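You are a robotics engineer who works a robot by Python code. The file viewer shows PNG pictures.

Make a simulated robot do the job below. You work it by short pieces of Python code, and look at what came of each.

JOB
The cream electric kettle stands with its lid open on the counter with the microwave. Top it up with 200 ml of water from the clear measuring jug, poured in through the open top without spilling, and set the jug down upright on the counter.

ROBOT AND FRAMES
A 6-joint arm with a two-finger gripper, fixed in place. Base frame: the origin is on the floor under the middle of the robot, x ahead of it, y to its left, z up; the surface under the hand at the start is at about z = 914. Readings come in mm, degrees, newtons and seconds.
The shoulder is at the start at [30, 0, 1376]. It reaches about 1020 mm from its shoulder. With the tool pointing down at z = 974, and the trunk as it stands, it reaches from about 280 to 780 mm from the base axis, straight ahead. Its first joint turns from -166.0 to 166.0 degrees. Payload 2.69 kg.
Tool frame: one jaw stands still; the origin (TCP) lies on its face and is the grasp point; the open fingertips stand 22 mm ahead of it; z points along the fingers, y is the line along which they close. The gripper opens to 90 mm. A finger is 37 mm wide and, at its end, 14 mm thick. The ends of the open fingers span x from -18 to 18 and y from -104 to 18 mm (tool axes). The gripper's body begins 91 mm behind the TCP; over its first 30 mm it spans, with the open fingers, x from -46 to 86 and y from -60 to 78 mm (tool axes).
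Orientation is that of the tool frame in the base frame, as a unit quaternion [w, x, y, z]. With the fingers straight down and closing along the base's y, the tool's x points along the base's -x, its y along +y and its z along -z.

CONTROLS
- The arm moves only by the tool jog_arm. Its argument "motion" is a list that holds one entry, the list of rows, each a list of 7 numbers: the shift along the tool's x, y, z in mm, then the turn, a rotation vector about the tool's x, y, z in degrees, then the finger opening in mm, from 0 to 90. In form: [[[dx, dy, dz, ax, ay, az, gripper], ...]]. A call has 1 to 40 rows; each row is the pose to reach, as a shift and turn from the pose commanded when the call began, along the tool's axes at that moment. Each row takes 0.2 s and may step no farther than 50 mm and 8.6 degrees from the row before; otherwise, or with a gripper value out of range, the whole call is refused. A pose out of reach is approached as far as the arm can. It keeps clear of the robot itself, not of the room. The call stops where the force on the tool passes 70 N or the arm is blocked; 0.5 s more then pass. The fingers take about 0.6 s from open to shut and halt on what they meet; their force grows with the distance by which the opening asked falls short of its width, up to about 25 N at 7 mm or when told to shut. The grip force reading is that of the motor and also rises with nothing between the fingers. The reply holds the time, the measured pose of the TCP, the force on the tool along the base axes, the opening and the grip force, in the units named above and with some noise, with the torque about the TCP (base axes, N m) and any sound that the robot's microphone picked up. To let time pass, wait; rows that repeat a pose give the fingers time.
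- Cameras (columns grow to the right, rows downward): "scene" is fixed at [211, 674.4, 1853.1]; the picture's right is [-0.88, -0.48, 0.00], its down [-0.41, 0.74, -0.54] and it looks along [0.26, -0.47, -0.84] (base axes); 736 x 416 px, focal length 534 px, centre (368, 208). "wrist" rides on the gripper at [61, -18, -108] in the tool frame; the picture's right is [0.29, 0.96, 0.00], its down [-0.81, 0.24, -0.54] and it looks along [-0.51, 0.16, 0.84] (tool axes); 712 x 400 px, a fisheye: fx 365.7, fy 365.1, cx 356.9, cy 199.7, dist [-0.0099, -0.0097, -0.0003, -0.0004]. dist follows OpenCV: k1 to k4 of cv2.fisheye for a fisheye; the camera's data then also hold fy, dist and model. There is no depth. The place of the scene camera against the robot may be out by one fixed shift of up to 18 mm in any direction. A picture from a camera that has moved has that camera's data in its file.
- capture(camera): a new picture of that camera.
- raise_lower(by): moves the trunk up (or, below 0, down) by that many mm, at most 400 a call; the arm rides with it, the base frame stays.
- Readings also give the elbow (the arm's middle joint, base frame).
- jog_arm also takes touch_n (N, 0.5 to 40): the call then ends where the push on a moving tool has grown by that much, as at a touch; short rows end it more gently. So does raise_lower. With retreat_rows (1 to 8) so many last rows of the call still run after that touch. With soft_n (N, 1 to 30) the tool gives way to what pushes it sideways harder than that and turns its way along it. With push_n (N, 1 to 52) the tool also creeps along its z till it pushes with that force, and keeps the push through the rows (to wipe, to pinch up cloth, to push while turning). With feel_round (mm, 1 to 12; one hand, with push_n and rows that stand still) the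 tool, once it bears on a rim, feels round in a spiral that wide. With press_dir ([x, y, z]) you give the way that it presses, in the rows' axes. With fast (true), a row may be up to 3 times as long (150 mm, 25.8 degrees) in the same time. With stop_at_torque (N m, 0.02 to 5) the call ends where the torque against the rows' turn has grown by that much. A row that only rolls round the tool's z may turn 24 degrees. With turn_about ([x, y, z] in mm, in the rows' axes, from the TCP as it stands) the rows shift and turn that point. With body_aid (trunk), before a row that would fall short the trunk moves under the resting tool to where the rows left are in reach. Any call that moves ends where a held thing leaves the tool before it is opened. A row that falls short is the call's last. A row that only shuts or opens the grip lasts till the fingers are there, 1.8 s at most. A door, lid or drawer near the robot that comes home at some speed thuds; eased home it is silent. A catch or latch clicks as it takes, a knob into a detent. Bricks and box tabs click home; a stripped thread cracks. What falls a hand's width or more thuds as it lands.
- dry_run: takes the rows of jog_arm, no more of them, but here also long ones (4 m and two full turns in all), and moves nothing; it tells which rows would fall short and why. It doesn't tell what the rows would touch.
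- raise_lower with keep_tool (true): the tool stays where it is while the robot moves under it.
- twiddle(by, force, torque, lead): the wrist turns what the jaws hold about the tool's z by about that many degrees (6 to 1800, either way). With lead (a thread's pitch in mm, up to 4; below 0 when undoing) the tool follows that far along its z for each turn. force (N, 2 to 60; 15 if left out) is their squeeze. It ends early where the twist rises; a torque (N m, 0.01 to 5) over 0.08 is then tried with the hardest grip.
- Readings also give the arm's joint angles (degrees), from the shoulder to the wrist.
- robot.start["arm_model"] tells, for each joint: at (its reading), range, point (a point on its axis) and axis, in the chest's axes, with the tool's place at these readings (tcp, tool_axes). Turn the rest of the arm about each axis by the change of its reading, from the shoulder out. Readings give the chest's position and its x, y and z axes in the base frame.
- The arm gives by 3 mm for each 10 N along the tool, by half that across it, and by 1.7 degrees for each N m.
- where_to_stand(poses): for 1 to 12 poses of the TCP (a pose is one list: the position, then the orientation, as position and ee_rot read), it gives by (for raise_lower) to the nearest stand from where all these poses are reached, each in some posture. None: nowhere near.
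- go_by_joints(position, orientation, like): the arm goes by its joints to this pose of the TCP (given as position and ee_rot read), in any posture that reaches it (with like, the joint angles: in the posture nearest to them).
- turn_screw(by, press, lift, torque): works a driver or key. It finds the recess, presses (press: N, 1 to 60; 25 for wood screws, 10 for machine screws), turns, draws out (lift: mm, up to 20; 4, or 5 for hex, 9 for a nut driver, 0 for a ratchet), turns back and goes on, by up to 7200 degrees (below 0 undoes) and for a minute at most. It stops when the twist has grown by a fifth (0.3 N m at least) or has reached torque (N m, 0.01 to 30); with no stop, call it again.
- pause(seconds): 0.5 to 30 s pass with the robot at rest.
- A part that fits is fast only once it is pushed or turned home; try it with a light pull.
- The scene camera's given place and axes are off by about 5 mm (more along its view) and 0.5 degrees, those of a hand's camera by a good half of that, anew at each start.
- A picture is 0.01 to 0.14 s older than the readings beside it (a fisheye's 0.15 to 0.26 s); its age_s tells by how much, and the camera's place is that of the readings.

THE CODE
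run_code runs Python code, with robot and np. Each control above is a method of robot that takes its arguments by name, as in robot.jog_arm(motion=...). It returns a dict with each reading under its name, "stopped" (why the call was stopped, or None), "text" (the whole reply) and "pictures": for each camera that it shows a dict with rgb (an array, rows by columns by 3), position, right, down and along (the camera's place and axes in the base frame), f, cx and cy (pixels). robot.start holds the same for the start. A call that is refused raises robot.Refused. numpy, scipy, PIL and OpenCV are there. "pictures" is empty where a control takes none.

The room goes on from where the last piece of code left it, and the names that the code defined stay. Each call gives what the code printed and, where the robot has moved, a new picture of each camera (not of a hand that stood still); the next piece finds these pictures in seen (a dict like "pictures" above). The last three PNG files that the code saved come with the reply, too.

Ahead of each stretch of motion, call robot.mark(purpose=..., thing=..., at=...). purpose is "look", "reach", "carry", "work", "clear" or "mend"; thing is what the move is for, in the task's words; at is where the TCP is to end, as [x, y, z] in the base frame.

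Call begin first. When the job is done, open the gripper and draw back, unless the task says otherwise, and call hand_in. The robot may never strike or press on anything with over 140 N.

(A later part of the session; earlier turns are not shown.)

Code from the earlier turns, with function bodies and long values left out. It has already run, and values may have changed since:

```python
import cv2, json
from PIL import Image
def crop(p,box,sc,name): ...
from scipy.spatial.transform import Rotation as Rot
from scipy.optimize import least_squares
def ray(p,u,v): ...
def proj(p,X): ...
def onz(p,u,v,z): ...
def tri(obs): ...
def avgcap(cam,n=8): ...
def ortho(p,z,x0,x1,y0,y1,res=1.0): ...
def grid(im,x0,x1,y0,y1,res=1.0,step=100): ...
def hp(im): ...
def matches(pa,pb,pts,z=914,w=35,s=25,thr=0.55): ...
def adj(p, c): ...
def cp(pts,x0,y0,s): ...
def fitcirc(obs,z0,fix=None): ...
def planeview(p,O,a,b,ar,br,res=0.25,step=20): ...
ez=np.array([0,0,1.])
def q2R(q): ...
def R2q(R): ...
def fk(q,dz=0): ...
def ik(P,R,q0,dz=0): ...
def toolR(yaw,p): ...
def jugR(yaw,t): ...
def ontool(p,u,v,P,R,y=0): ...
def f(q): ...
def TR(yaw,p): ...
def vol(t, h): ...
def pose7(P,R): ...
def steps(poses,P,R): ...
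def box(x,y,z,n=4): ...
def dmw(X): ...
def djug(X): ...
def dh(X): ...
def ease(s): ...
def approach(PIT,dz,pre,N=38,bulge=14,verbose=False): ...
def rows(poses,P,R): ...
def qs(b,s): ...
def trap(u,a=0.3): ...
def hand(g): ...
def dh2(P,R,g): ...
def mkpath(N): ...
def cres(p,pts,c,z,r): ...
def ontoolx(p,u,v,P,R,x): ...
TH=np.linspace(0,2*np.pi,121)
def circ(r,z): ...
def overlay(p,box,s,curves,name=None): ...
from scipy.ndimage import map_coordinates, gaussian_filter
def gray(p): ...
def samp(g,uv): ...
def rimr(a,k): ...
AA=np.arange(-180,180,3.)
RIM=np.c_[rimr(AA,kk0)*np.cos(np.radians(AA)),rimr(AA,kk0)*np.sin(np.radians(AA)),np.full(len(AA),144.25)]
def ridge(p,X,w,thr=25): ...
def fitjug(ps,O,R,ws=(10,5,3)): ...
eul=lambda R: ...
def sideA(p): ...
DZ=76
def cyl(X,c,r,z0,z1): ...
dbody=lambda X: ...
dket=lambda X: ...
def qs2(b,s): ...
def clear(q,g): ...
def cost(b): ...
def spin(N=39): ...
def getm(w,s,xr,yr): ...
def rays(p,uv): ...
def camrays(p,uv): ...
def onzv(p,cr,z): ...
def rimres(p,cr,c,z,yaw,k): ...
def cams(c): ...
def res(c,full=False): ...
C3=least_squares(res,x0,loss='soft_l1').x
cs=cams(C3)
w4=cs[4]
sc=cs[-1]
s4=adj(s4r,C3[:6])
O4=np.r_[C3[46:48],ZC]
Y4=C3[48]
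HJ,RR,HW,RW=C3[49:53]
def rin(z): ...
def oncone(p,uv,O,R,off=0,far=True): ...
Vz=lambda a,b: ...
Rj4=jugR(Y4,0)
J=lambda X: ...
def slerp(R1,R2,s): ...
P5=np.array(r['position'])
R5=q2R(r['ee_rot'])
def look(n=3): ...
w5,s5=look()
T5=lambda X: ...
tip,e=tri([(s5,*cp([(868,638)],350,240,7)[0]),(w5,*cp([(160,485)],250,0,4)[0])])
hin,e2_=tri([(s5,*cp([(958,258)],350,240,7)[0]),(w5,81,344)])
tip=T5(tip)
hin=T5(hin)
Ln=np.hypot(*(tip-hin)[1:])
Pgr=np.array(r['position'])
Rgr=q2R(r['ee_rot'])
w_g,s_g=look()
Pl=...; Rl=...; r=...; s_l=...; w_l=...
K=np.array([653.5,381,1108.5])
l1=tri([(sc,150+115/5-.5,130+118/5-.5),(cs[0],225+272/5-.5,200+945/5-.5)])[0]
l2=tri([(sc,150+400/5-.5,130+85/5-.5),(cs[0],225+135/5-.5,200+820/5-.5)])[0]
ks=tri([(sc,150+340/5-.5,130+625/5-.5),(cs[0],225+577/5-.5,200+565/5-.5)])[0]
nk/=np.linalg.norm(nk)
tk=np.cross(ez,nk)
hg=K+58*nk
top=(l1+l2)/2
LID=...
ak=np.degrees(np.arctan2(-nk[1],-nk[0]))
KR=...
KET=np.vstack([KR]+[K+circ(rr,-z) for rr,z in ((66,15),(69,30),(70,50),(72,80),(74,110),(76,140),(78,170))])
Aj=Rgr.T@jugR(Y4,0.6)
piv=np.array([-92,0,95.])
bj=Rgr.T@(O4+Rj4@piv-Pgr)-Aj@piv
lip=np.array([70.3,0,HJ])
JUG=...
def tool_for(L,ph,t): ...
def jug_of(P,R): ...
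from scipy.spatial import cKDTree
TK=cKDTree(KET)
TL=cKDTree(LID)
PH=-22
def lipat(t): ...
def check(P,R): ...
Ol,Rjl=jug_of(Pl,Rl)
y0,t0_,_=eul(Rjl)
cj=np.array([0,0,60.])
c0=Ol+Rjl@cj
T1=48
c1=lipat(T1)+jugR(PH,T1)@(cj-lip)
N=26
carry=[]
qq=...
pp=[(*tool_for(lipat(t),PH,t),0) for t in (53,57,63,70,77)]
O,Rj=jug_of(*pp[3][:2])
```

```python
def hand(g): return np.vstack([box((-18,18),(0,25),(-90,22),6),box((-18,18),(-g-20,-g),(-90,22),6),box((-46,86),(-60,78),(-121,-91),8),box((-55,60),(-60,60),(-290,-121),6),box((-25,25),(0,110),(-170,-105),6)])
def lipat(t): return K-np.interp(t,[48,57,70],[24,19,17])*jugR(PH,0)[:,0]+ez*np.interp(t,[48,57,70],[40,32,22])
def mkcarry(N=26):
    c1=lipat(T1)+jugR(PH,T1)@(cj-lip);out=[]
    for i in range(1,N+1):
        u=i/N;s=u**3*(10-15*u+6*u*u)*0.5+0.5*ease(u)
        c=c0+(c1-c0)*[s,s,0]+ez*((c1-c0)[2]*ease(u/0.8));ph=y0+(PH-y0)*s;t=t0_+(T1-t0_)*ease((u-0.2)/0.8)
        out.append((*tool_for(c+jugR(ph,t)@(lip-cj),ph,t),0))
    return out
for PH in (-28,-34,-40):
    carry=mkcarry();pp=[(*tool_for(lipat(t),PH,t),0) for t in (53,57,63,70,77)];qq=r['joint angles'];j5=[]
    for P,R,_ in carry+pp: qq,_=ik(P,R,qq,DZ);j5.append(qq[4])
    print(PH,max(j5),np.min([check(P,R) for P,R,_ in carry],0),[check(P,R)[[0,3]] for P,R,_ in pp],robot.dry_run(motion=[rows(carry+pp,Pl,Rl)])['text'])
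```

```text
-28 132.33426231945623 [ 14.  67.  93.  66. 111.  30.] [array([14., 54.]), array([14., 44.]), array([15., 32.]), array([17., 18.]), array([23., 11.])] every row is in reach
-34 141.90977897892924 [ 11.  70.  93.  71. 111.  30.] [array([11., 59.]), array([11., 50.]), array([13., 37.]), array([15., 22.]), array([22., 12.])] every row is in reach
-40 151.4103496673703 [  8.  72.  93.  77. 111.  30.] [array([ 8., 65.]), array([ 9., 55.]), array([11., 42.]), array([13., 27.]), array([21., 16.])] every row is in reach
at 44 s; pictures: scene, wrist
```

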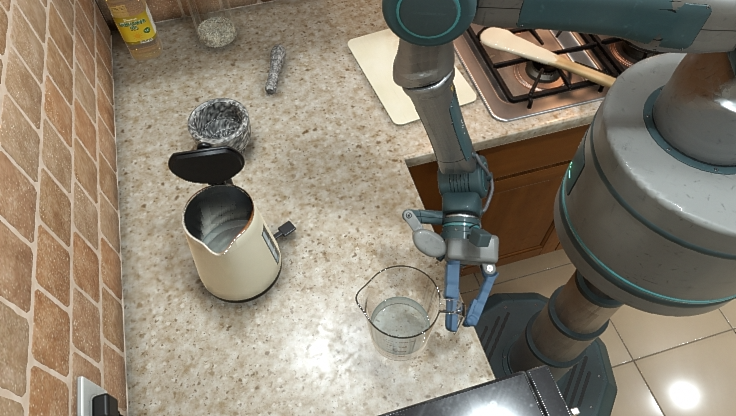

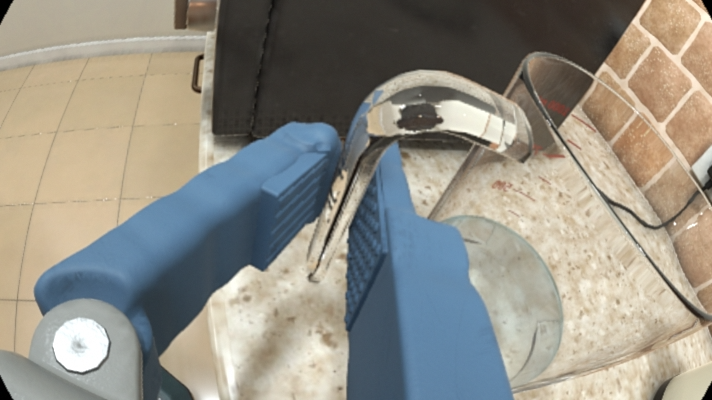

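```python
PH=-32
def lipat(t): return K-np.interp(t,[48,57,70],[24,19,17])*jugR(PH,0)[:,0]+ez*np.interp(t,[48,57,70],[43,33,23])
carry=mkcarry(26)
robot.mark(purpose="carry",thing="clear measuring jug",at=[float(x) for x in carry[-1][0]])
r=robot.jog_arm(motion=[rows(carry,Pl,Rl)]);print(r['text'],carry[-1][0])
r=robot.pause(seconds=8);F0=r['mean force'];print(F0)
def state():
    P=np.array(r['position']);R=q2R(r['ee_rot']);O,Rj=jug_of(P,R);print('jug',eul(Rj),'lip-K',O+Rj@lip-K);return P,R,O,Rj
Pc,Rc,O,Rj=state();w6,s6=look(4)
zz=np.arange(3.75,HJ,0.5)
from scipy.optimize import brentq
def wline(O,Rj,V):
    n=Rj[2];t=np.degrees(np.arccos(n[2]));h=brentq(lambda h:vol(t,h)-V,-70,150)
    k=rin(1)-rin(0);c=n[0]*np.cos(TH)+n[1]*np.sin(TH);z=(h-rin(0)*c)/(n[2]+k*c)
    X=np.c_[rin(z)*np.cos(TH),rin(z)*np.sin(TH),z][(z>3.5)&(z<HJ)]
    m=np.r_[n[:2],0]/np.hypot(*n[:2]);d=(h-3.5*n[2])/np.hypot(*n[:2])
    if abs(d)<rin(3.5): X=np.vstack([X,[m*d+np.cross(ez,m)*s*np.sqrt(rin(3.5)**2-d*d)+ez*3.5 for s in np.linspace(-1,1,25)]])
    return O+X@Rj.T
cur=[(O+RIM@Rj.T,(255,0,0)),(wline(O,Rj,285),(0,0,255)),(KR,(0,200,0))]
overlay(w6,(300,0,712,400),3,cur,'a.png');overlay(s6,(150,110,350,360),5,cur,'b.png');
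```

```text
time_s: 49.9
position: [505.9, 472.2, 1232.8]
ee_rot: [-0.54, 0.762, 0.16, 0.32]
wrist_force: [0.6, -0.3, -4.2]
wrist_torque: [0.08, 0.14, 0.01]
opening: 9.0
grip_force: 25.2
joint angles: [-32.2, 56.4, 0.0, 112.8, 139.0, 69.6, 54.5]
elbow: [334.3, 192.4, 1643.9]
joints allow a turn about the tool's z of: [110.0, -220.0]
trunk travel left (down, up): [-525.0, 15.0]
chest position: [5.3, 2.5, 1453.7]
chest axes: [[1.0, 0.0, -0.0034], [0.0, 1.0, -0.0021], [0.0034, 0.0021, 1.0]] [ 506.13  471.51 1233.18]
[0.13, 0.04, -4.43]
jug [-31.85  47.97   0.19] lip-K [-20.34  13.67  42.6 ]
at 58 s; pictures: scene, wrist, a.png, b.png
```

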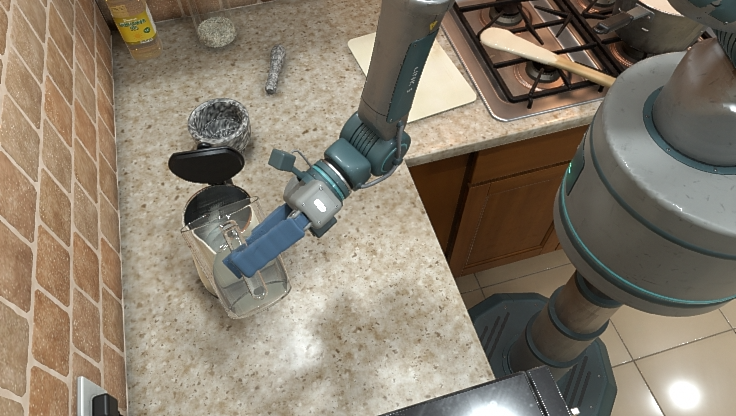

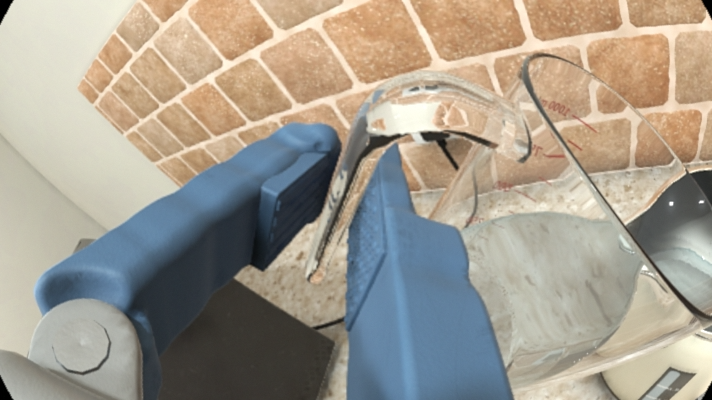

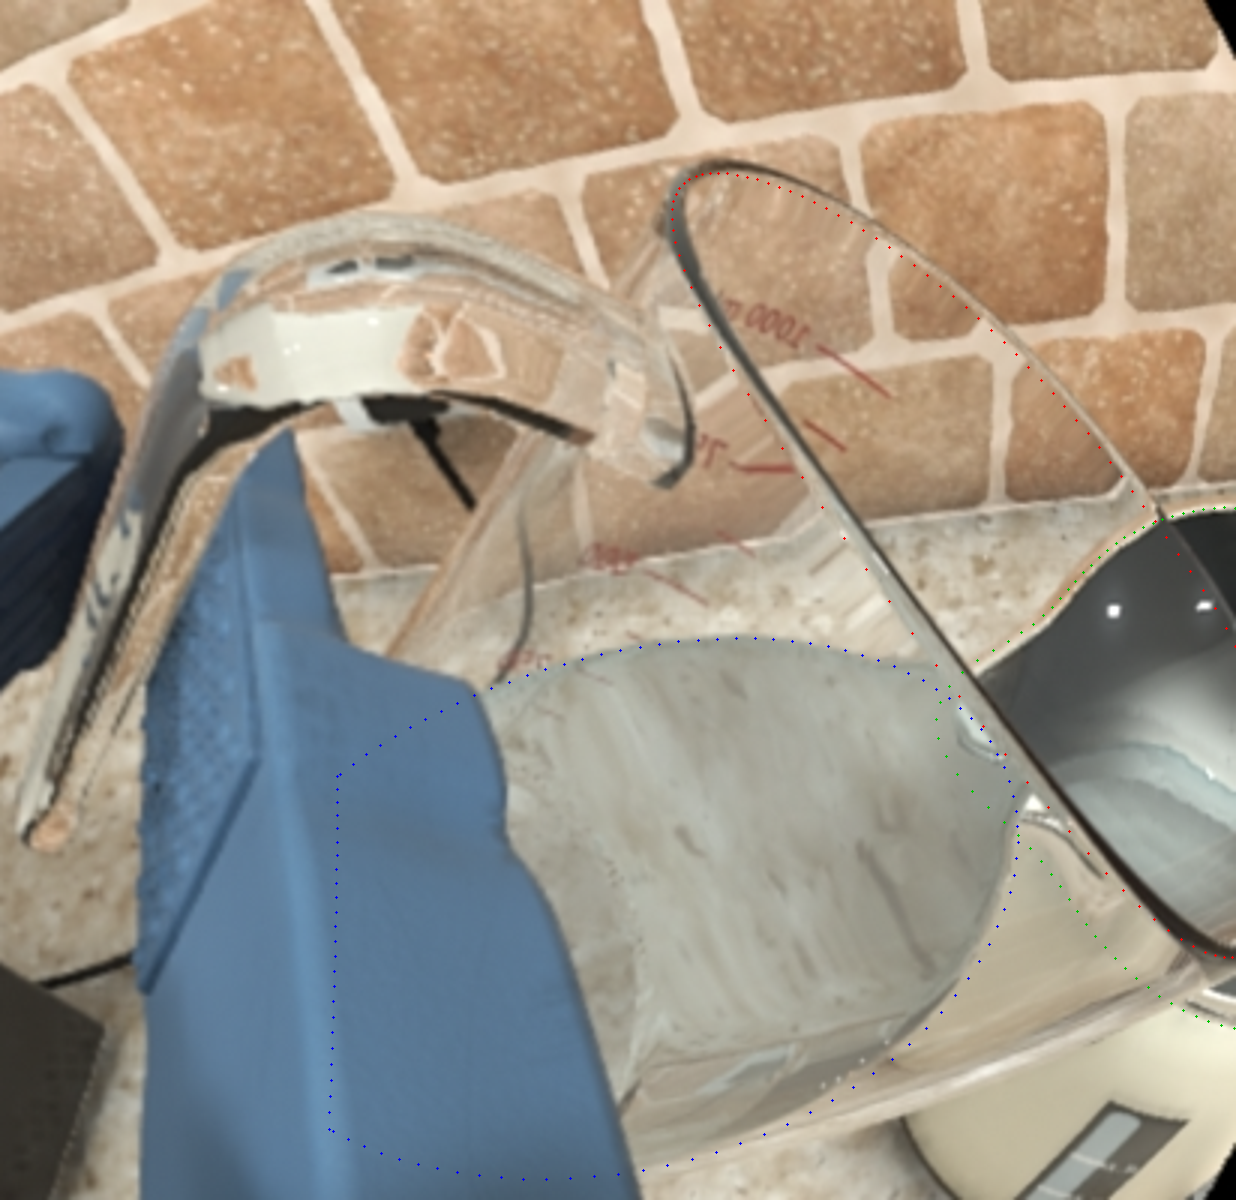

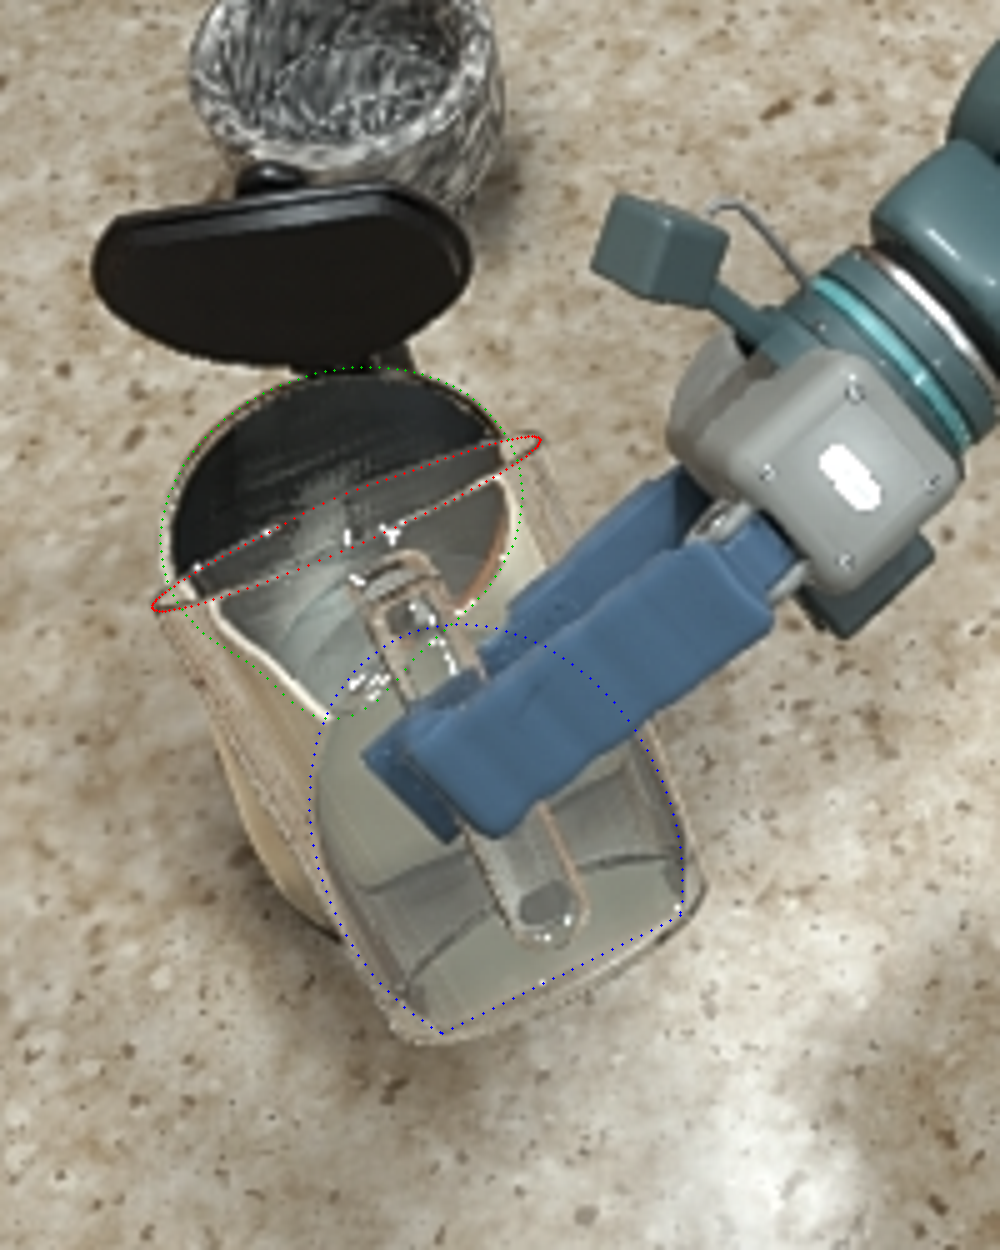

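```python
Pcmd,Rcmd=carry[-1][:2];tcur=48
def tilt(ts):
    global Pcmd,Rcmd,tcur,r
    ps=[(*tool_for(lipat(t),PH,t),0) for t in ts]
    robot.mark(purpose="work",thing="clear measuring jug",at=[float(x) for x in ps[-1][0]])
    r=robot.jog_arm(motion=[rows(ps,Pcmd,Rcmd)]);Pcmd,Rcmd=ps[-1][:2];tcur=ts[-1];print(r['text'])
def show(Vs,n=3):
    global w6,s6,Pc,Rc,O,Rj
    Pc,Rc,O,Rj=state();w6,s6=look(n)
    cur=[(wline(O,Rj,V),c) for V,c in zip(Vs,[(0,0,255),(255,0,0),(0,170,0)])]
    overlay(w6,(440,150,712,400),5,cur,'a.png');overlay(s6,(150,110,330,330),6,cur,'b.png')
tilt([48.6,49.7,51,52.3,53.5,54.6,55.5,56.2]+list(np.linspace(56.8,63,14)))
wa,sa=look(1);Image.fromarray(np.hstack([overlay(wa,(492,180,712,400),4,[]),overlay(sa,(150,110,330,330),4,[])])).save('c.png')
r=robot.pause(seconds=2);print(r['mean force'],r['time_s'],r.get('sound'))
show([285,230,175])
```

```text
time_s: 63.2
position: [533.0, 456.9, 1253.9]
ee_rot: [-0.605, 0.754, 0.077, 0.245]
wrist_force: [0.2, 1.1, -5.1]
wrist_torque: [0.04, 0.05, 0.01]
opening: 9.0
grip_force: 25.1
joint angles: [-27.7, 56.5, 0.0, 109.4, 131.5, 72.0, 72.6]
elbow: [348.4, 169.6, 1645.1]
joints allow a turn about the tool's z of: [100.0, -240.0]
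trunk travel left (down, up): [-525.0, 15.0]
chest position: [5.3, 2.3, 1453.7]
chest axes: [[1.0, 0.0, -0.0034], [0.0, 1.0, -0.0019], [0.0034, 0.0019, 1.0]]
[-0.13, -0.12, -4.24] 67.2 None
jug [-31.83  62.83   0.12] lip-K [-14.99  11.92  28.23]
at 71 s; pictures: scene, wrist, c.png, a.png, b.png
```

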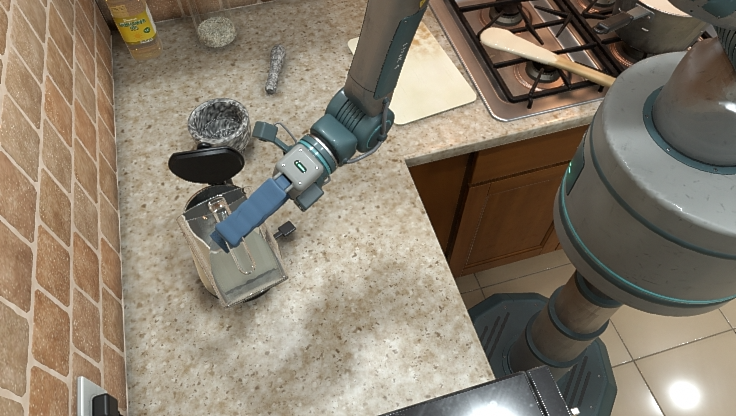

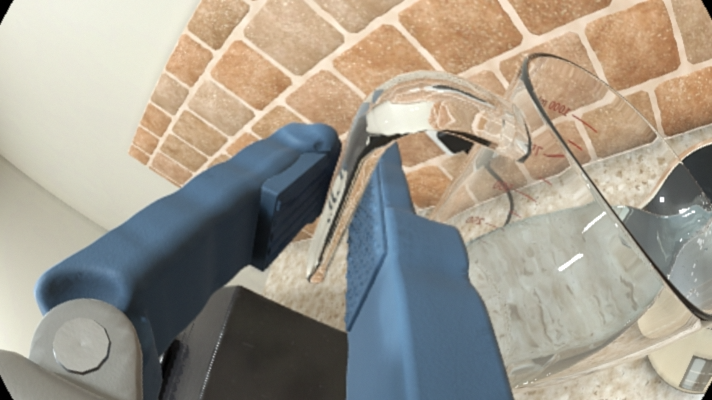

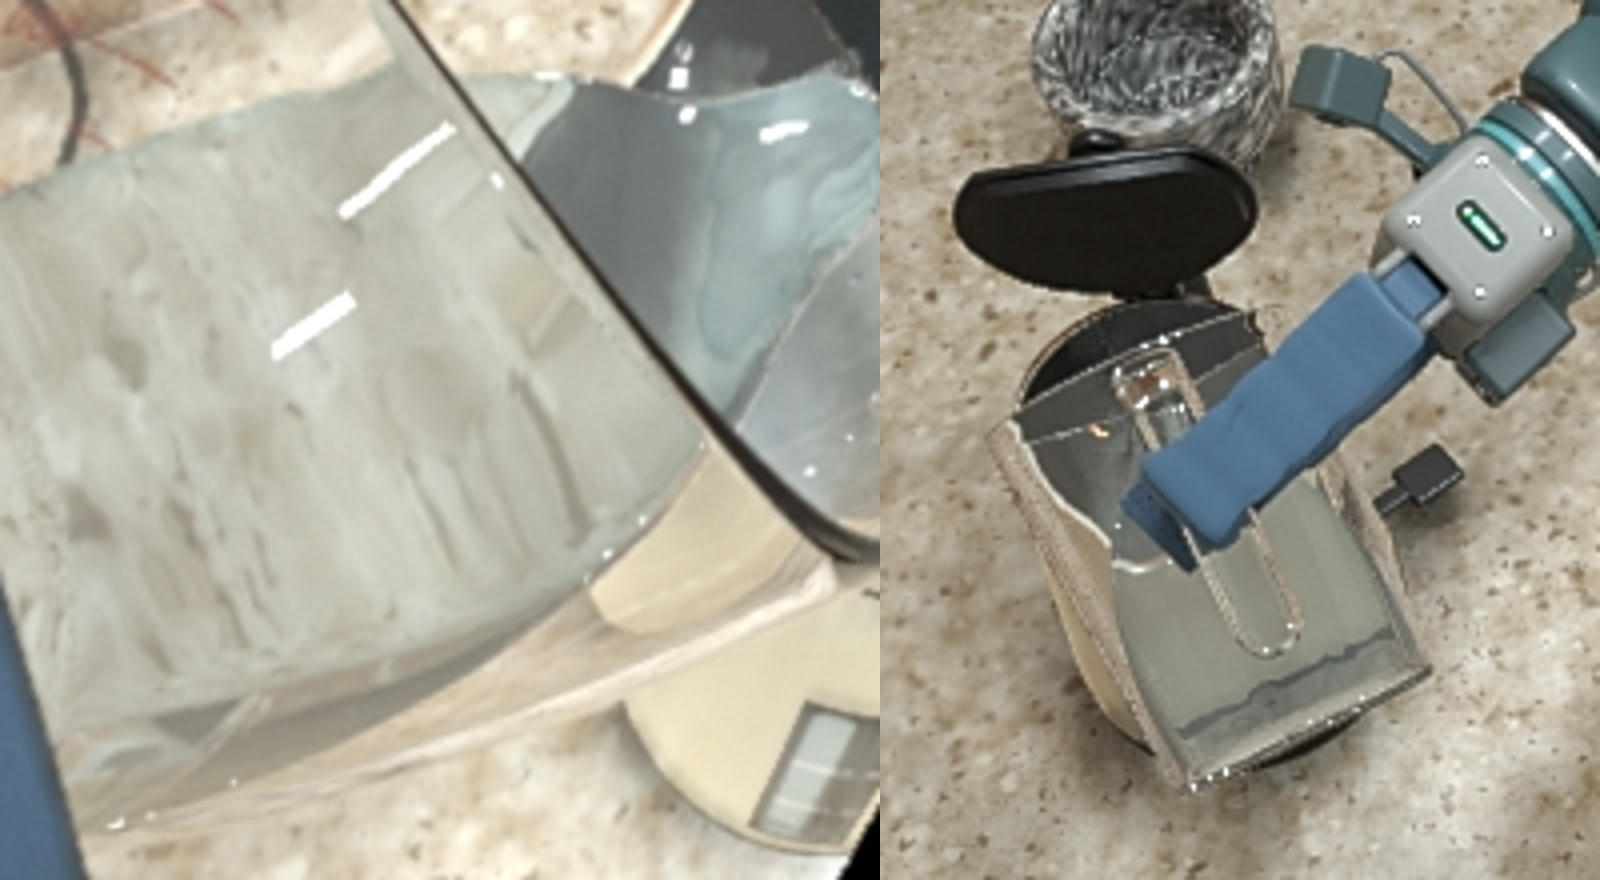

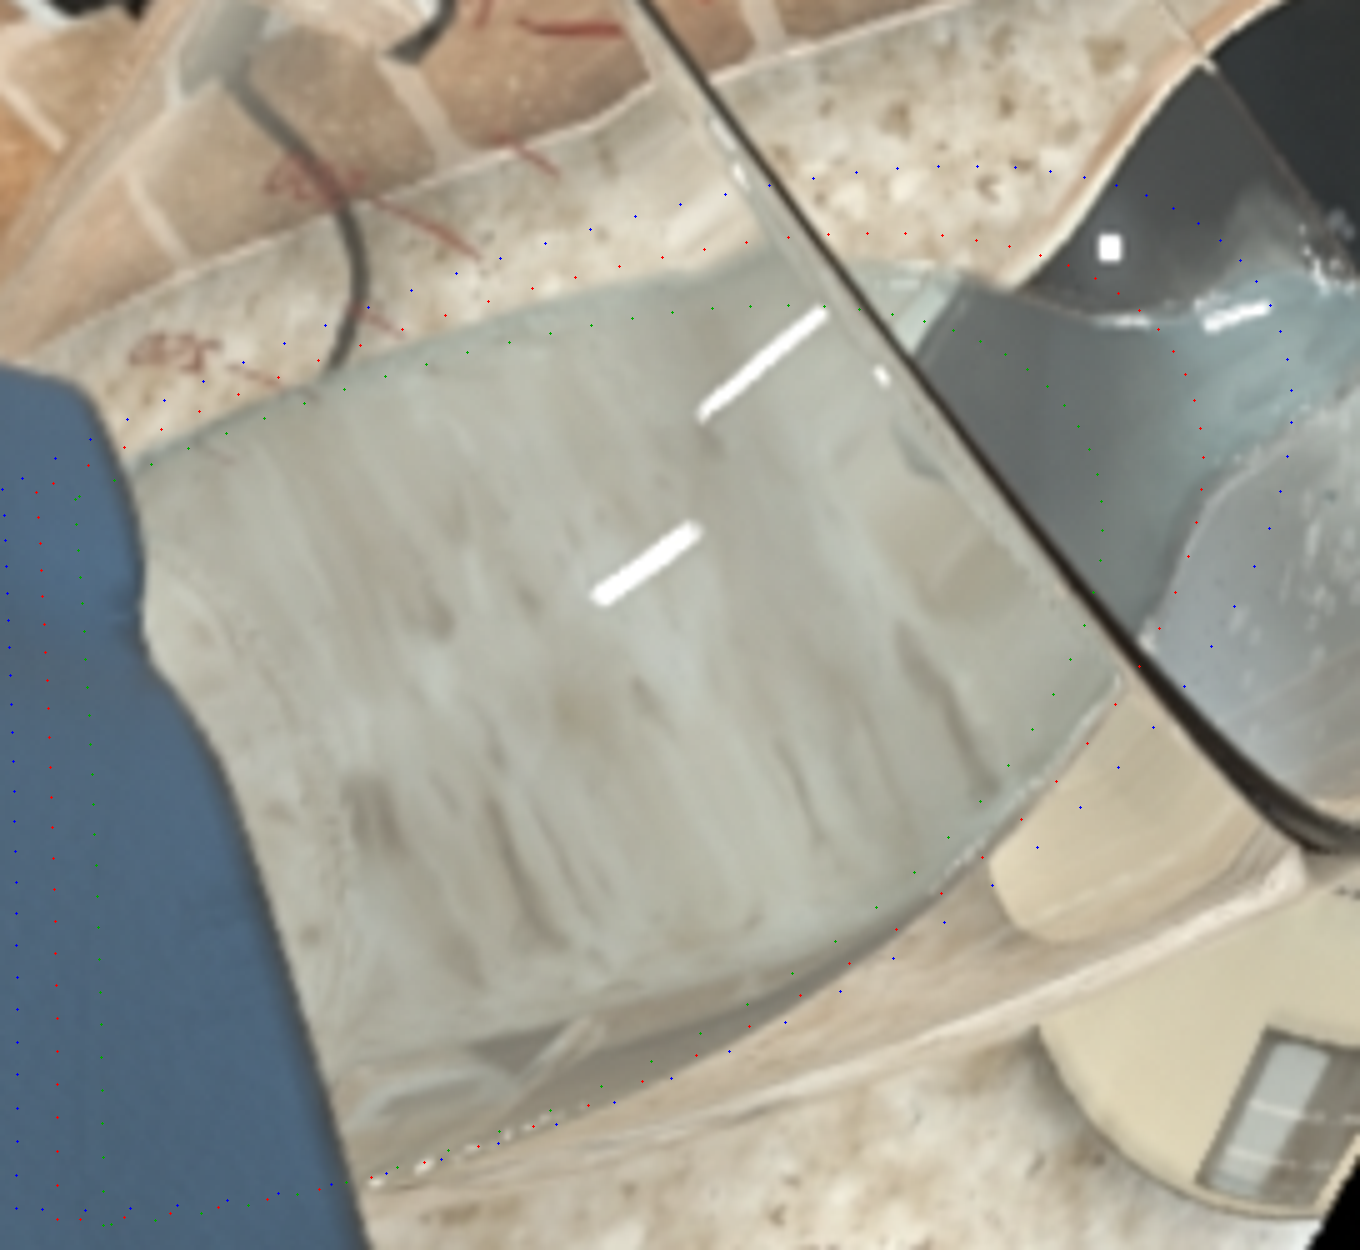

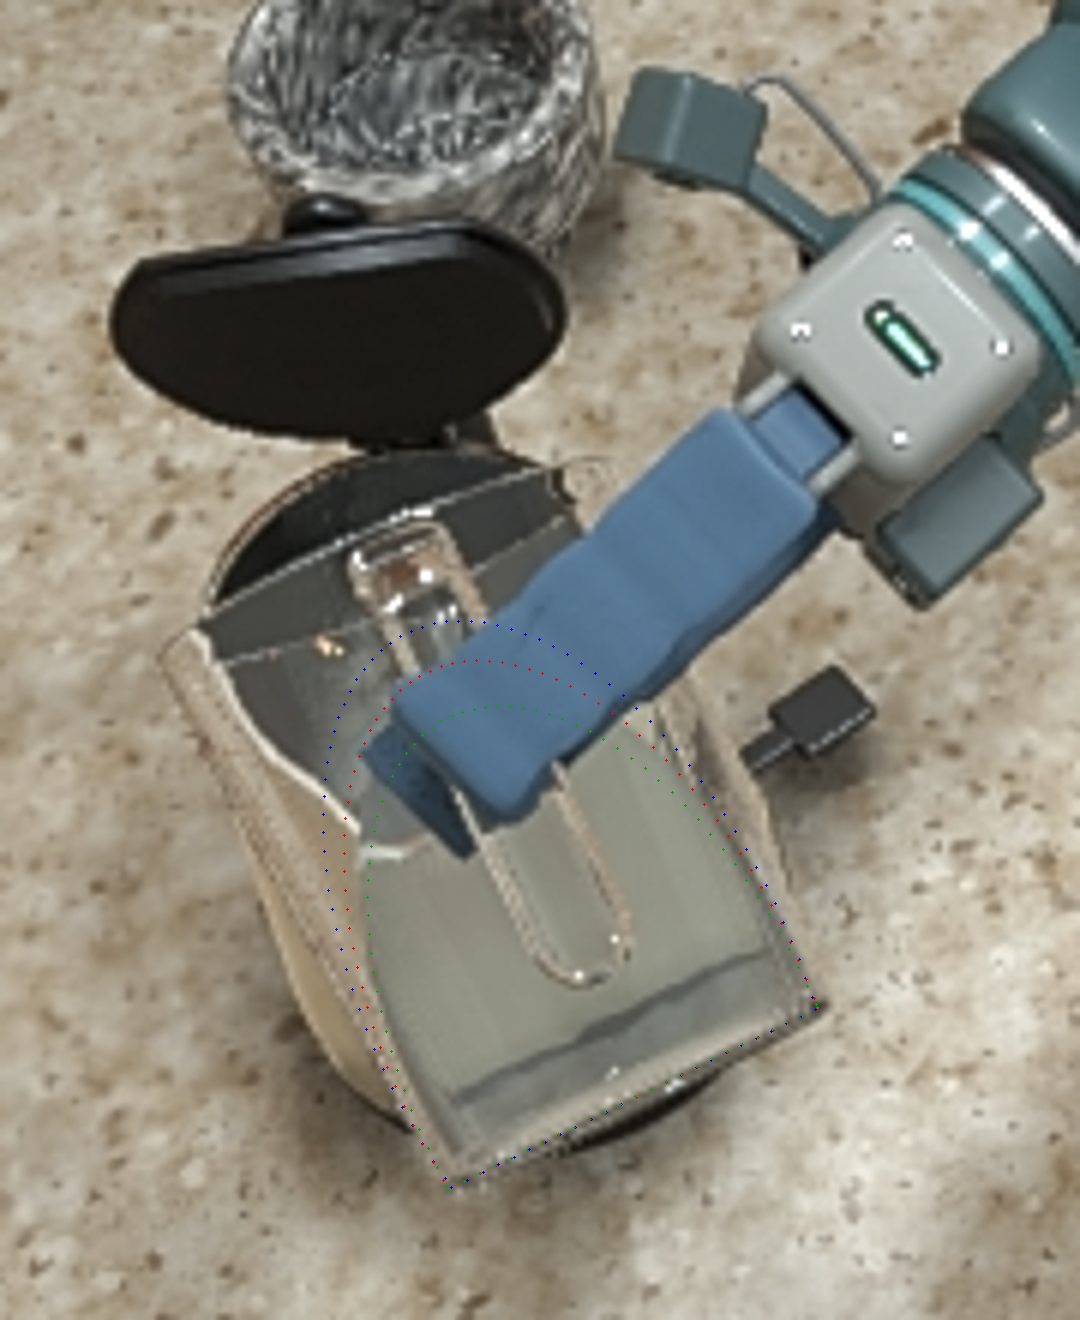

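```python
wS=adj(seen['wrist'],C3[6:12]);w63=w6
MK4=[(715,235),(893,332),(815,448),(578,793),(415,718),(493,912)]
MK=np.array([oncone(w4,cp([uv],420,60,8)[0],O4,jugR(Y4,0),2.2) for uv in MK4]);print(MK)
def unroll(p,O,Rj,zs,angs):
    Z,Aa=np.meshgrid(zs,np.radians(angs));X=np.c_[(rin(Z)*np.cos(Aa)).ravel(),(rin(Z)*np.sin(Aa)).ravel(),Z.ravel()]
    return X
def levelimg(p,O,Rj,Vs=np.arange(40,260,0.5),zs=np.arange(25,100,0.25)):
    n=Rj[2];t=np.degrees(np.arccos(n[2]));hs=np.linspace(-60,70,521);vs=np.array([vol(t,h) for h in hs]);H=np.interp(Vs,vs,hs)
    Z,H=np.meshgrid(zs,H);m=np.hypot(*n[:2]);a0=np.arctan2(-n[1],-n[0]);a=a0+np.arccos(np.clip((Z*n[2]-H)/(m*rin(Z)),-1,1))
    uv=proj(p,O+np.c_[(rin(Z)*np.cos(a)).ravel(),(rin(Z)*np.sin(a)).ravel(),Z.ravel()]@Rj.T).astype(np.float32)
    return cv2.remap(p['rgb'],uv[:,0].reshape(Z.shape),uv[:,1].reshape(Z.shape),cv2.INTER_CUBIC),Vs,zs
def level(p,O,Rj,bands=((35,50),(50,65),(65,80))):
    im,Vs,zs=levelimg(p,O,Rj);f=im.astype(float);c=(f[...,0]-f[...,1])/f.sum(2);out=[]
    for a,b in bands:
        v=np.median(c[:,(zs>=a)&(zs<b)],1);out.append(Vs[gaussian_filter(v,10,order=1).argmax()])
    return out
def levelpic(p,O,Rj):
    im,Vs,zs=levelimg(p,O,Rj);im=cv2.resize(im[::-1],None,fx=2,fy=2)
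    for V in range(40,260,20):
        y=int((Vs[-1]-V)*4);cv2.line(im,(0,y),(25,y),(0,0,255),1);cv2.line(im,(290,y),(310,y),(0,0,255),1);cv2.putText(im,str(V),(28,y+4),0,0.45,(0,0,255),1)
    return im
print([level(p,O,Rj) for p in (wa,w6,wS)])
Image.fromarray(np.hstack([levelpic(p,O,Rj) for p in (wa,w6,wS)])).save('a.png')
overlay(w6,(460,40,712,330),5,[(O+RIM@Rj.T,(255,0,0)),(O+MK@Rj.T,(0,0,255))],'b.png');
print([(t,round(vol(t,-69.5*np.sin(np.radians(t))+HJ*np.cos(np.radians(t))))) for t in (62.8,65,67,68,69,70,71,72)])
```

```text
[[  4.13  58.15 121.02]
 [ 21.36  54.26 121.21]
 [ 21.01  53.46 108.3 ]
 [ 20.14  50.79  66.74]
 [  3.37  54.49  66.14]
 [ 19.78  49.78  50.82]]
[[np.float64(218.5), np.float64(214.5), np.float64(224.5)], [np.float64(203.5), np.float64(205.5), np.float64(211.0)], [np.float64(197.0), np.float64(198.0), np.float64(198.0)]]
[(62.8, 196), (65, 157), (67, 124), (68, 109), (69, 95), (70, 82), (71, 69), (72, 57)]
at 71 s; pictures: a.png, b.png
```

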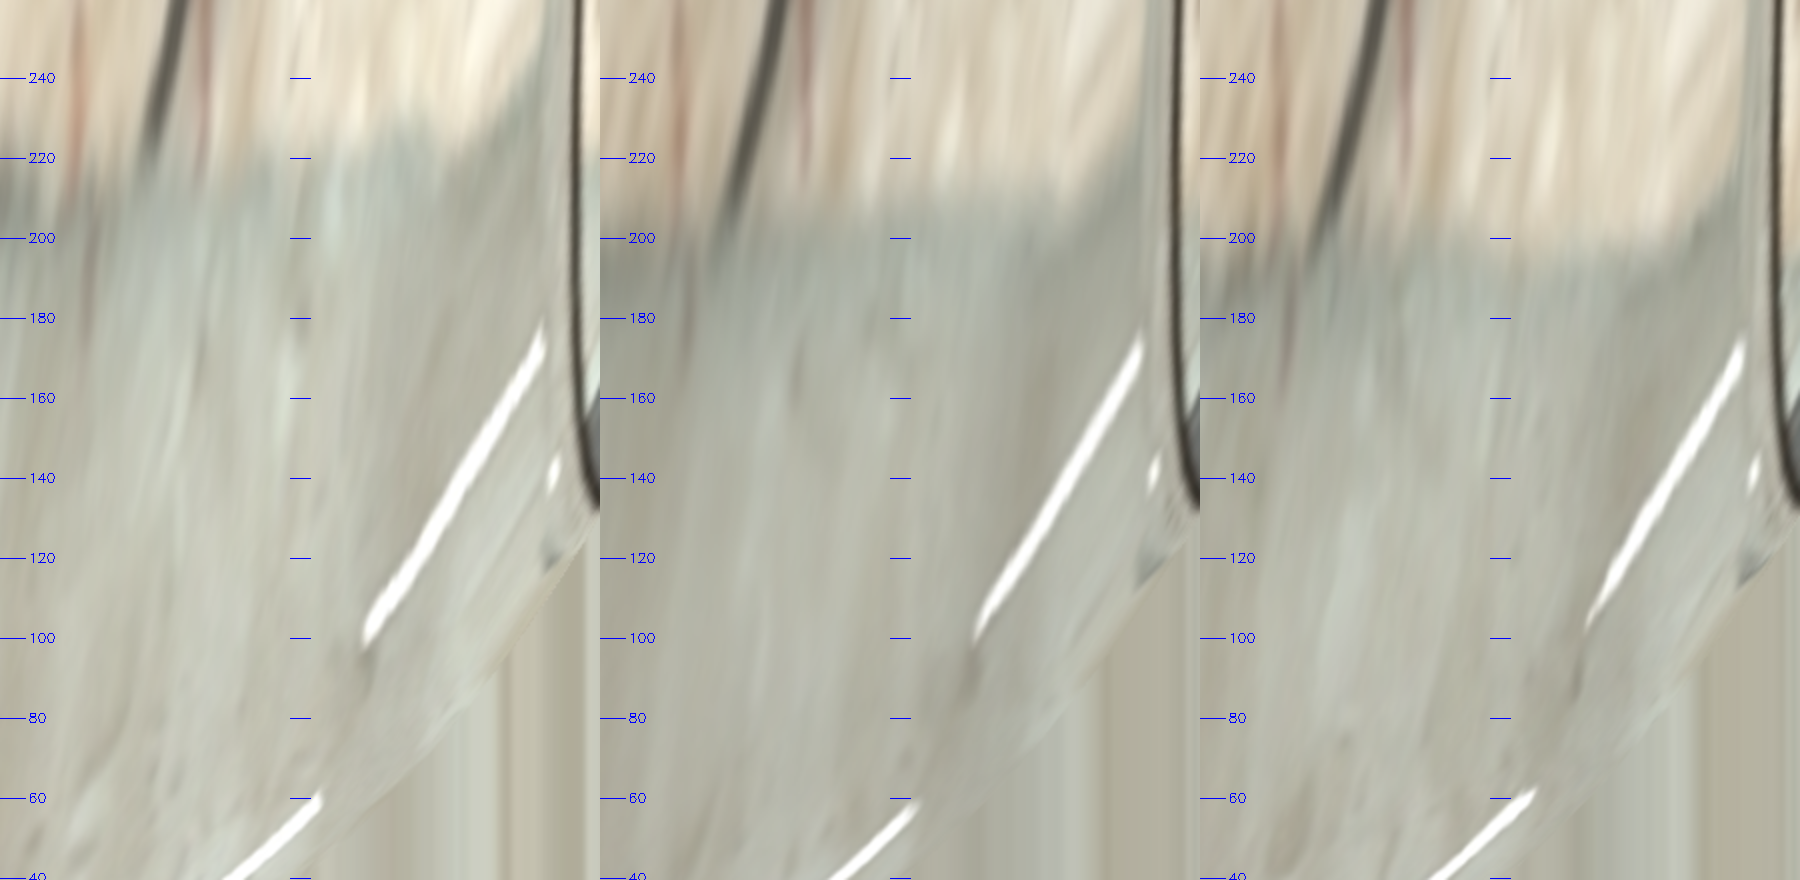

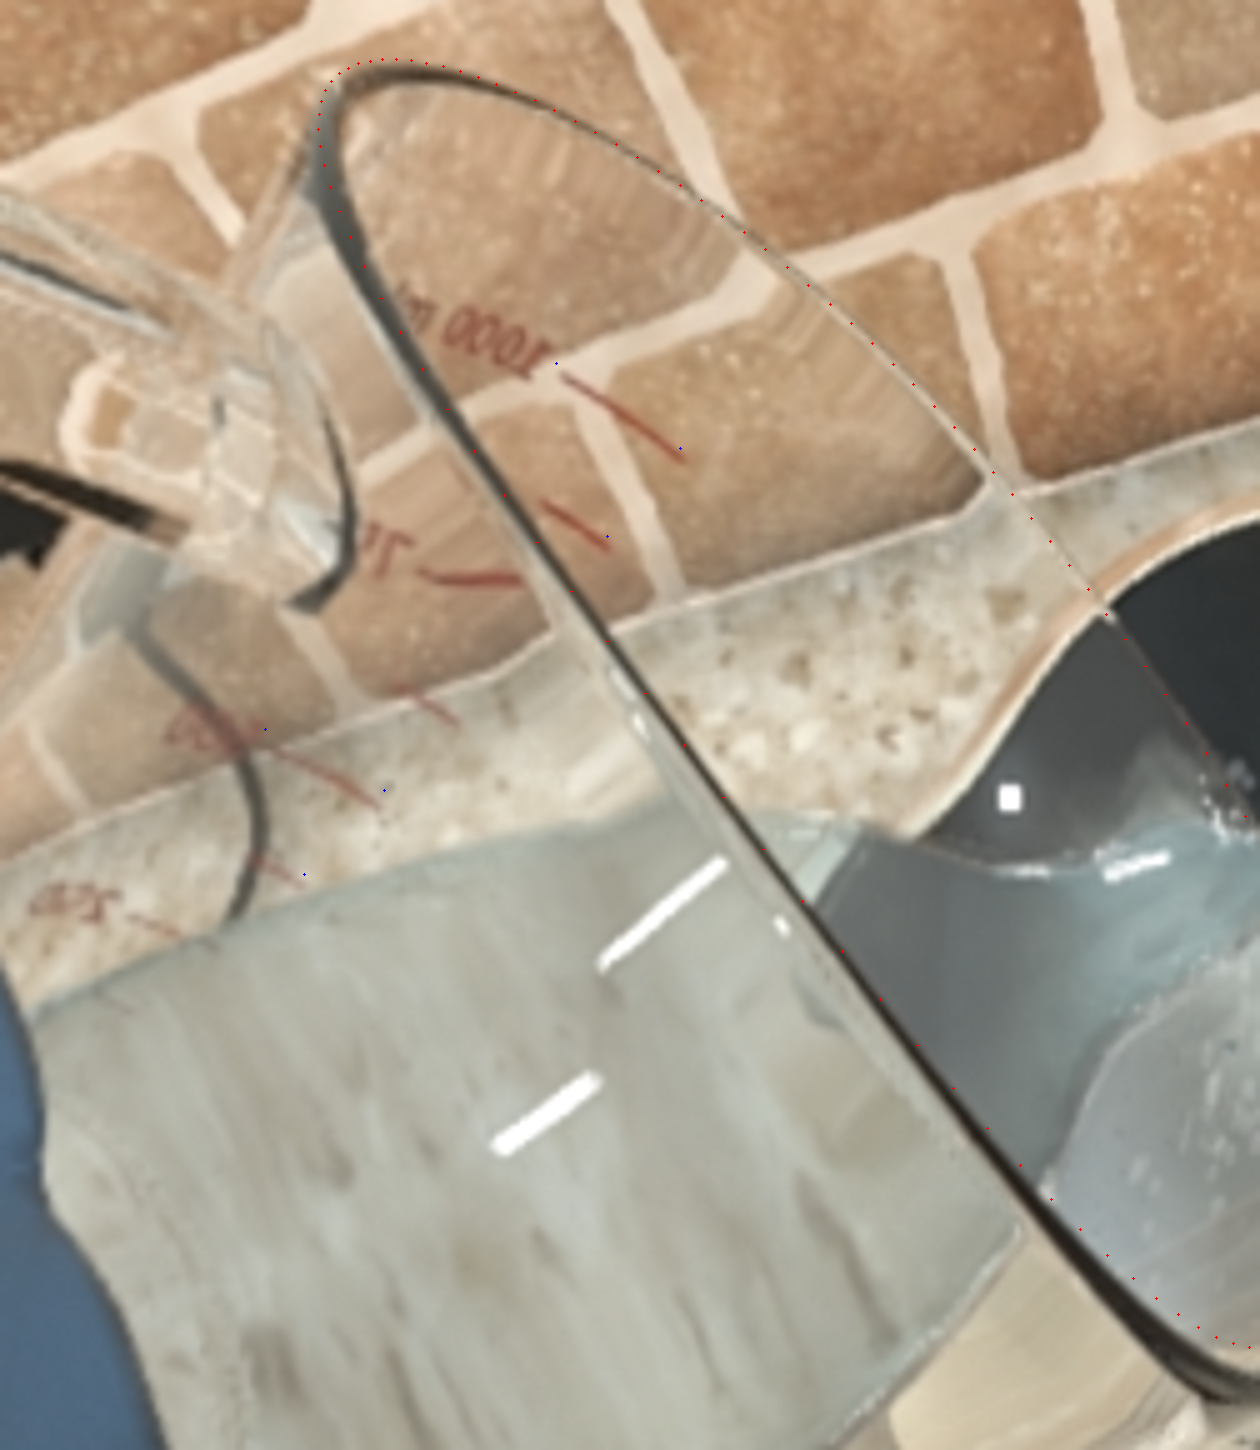

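```python
def camM(p): return np.c_[p['right'],p['down'],p['along']]
def fitincam(p,O,R,rimpts,mk):
    c=O+R@[0,0,100]
    def mkp(x): R2=Rot.from_rotvec(np.radians(x[3:])).as_matrix()@R;return c+x[:3]-R2@[0,0,100],R2
    a=np.arange(-180,180,0.25);k=[RR,C3[53],C3[54],0,1.9];RM=np.c_[rimr(a,k)*np.cos(np.radians(a)),rimr(a,k)*np.sin(np.radians(a)),np.full(len(a),HJ)]
    def f(x):
        O2,R2=mkp(x);uv=proj(p,O2+RM@R2.T);i=cKDTree(uv).query(rimpts)[1];t=uv[(i+1)%len(uv)]-uv[i-1];n=np.c_[-t[:,1],t[:,0]];n/=np.linalg.norm(n,axis=1)[:,None]
        return np.r_[((rimpts-uv[i])*n).sum(1)/0.6,(proj(p,O2+MK@R2.T)-mk).ravel()/0.6,x[:3]/2,x[3:]/0.5]
    q=least_squares(f,np.zeros(6),loss='soft_l1');print('fit',q.x,np.abs(q.fun).mean());return mkp(q.x)
rp=cp([(400,74),(470,82),(560,112),(660,170),(780,260),(880,353),(1000,482),(1080,578),(345,88),(328,140),(338,210),(380,305),(450,420),(530,528),(620,655),(720,790),(850,960),(950,1090),(1080,1245),(1170,1340),(1240,1386)],460,40,5)
mk63=cp([(563,376),(686,460),(610,549),(378,806),(268,742),(302,886)],460,40,5)
Of,Rf=fitincam(w63,O,Rj,rp,mk63);print(eul(Rf),Of+Rf@lip-K)
OC=camM(w63).T@(Of-w63['position']);RC=camM(w63).T@Rf
def jugcam(p): return p['position']+camM(p)@OC,camM(p)@RC
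print([level(p,*jugcam(p)) for p in (wa,w63,wS)])
Ou,Ru=jugcam(w_l);print(eul(Ru))
overlay(w63,(460,40,712,330),5,[(Of+RIM@Rf.T,(255,0,0)),(Of+MK@Rf.T,(0,0,255))],'b.png')
overlay(w_l,(430,40,712,400),4,[(Ou+RIM@Ru.T,(255,0,0)),(Ou+MK@Ru.T,(0,0,255)),(wline(Ou,Ru,285),(0,0,255))],'a.png');
```

```text
fit [-1.44 -3.03  1.06  0.39 -0.03  0.44] 0.9944614377393847
[-30.71  63.01   0.88] [-16.12   9.65  29.06]
[[np.float64(240.0), np.float64(241.5), np.float64(246.5)], [np.float64(231.5), np.float64(231.0), np.float64(231.0)], [np.float64(226.0), np.float64(222.5), np.float64(217.0)]]
[24.05  0.8  -0.44]
at 71 s; pictures: b.png, a.png
```

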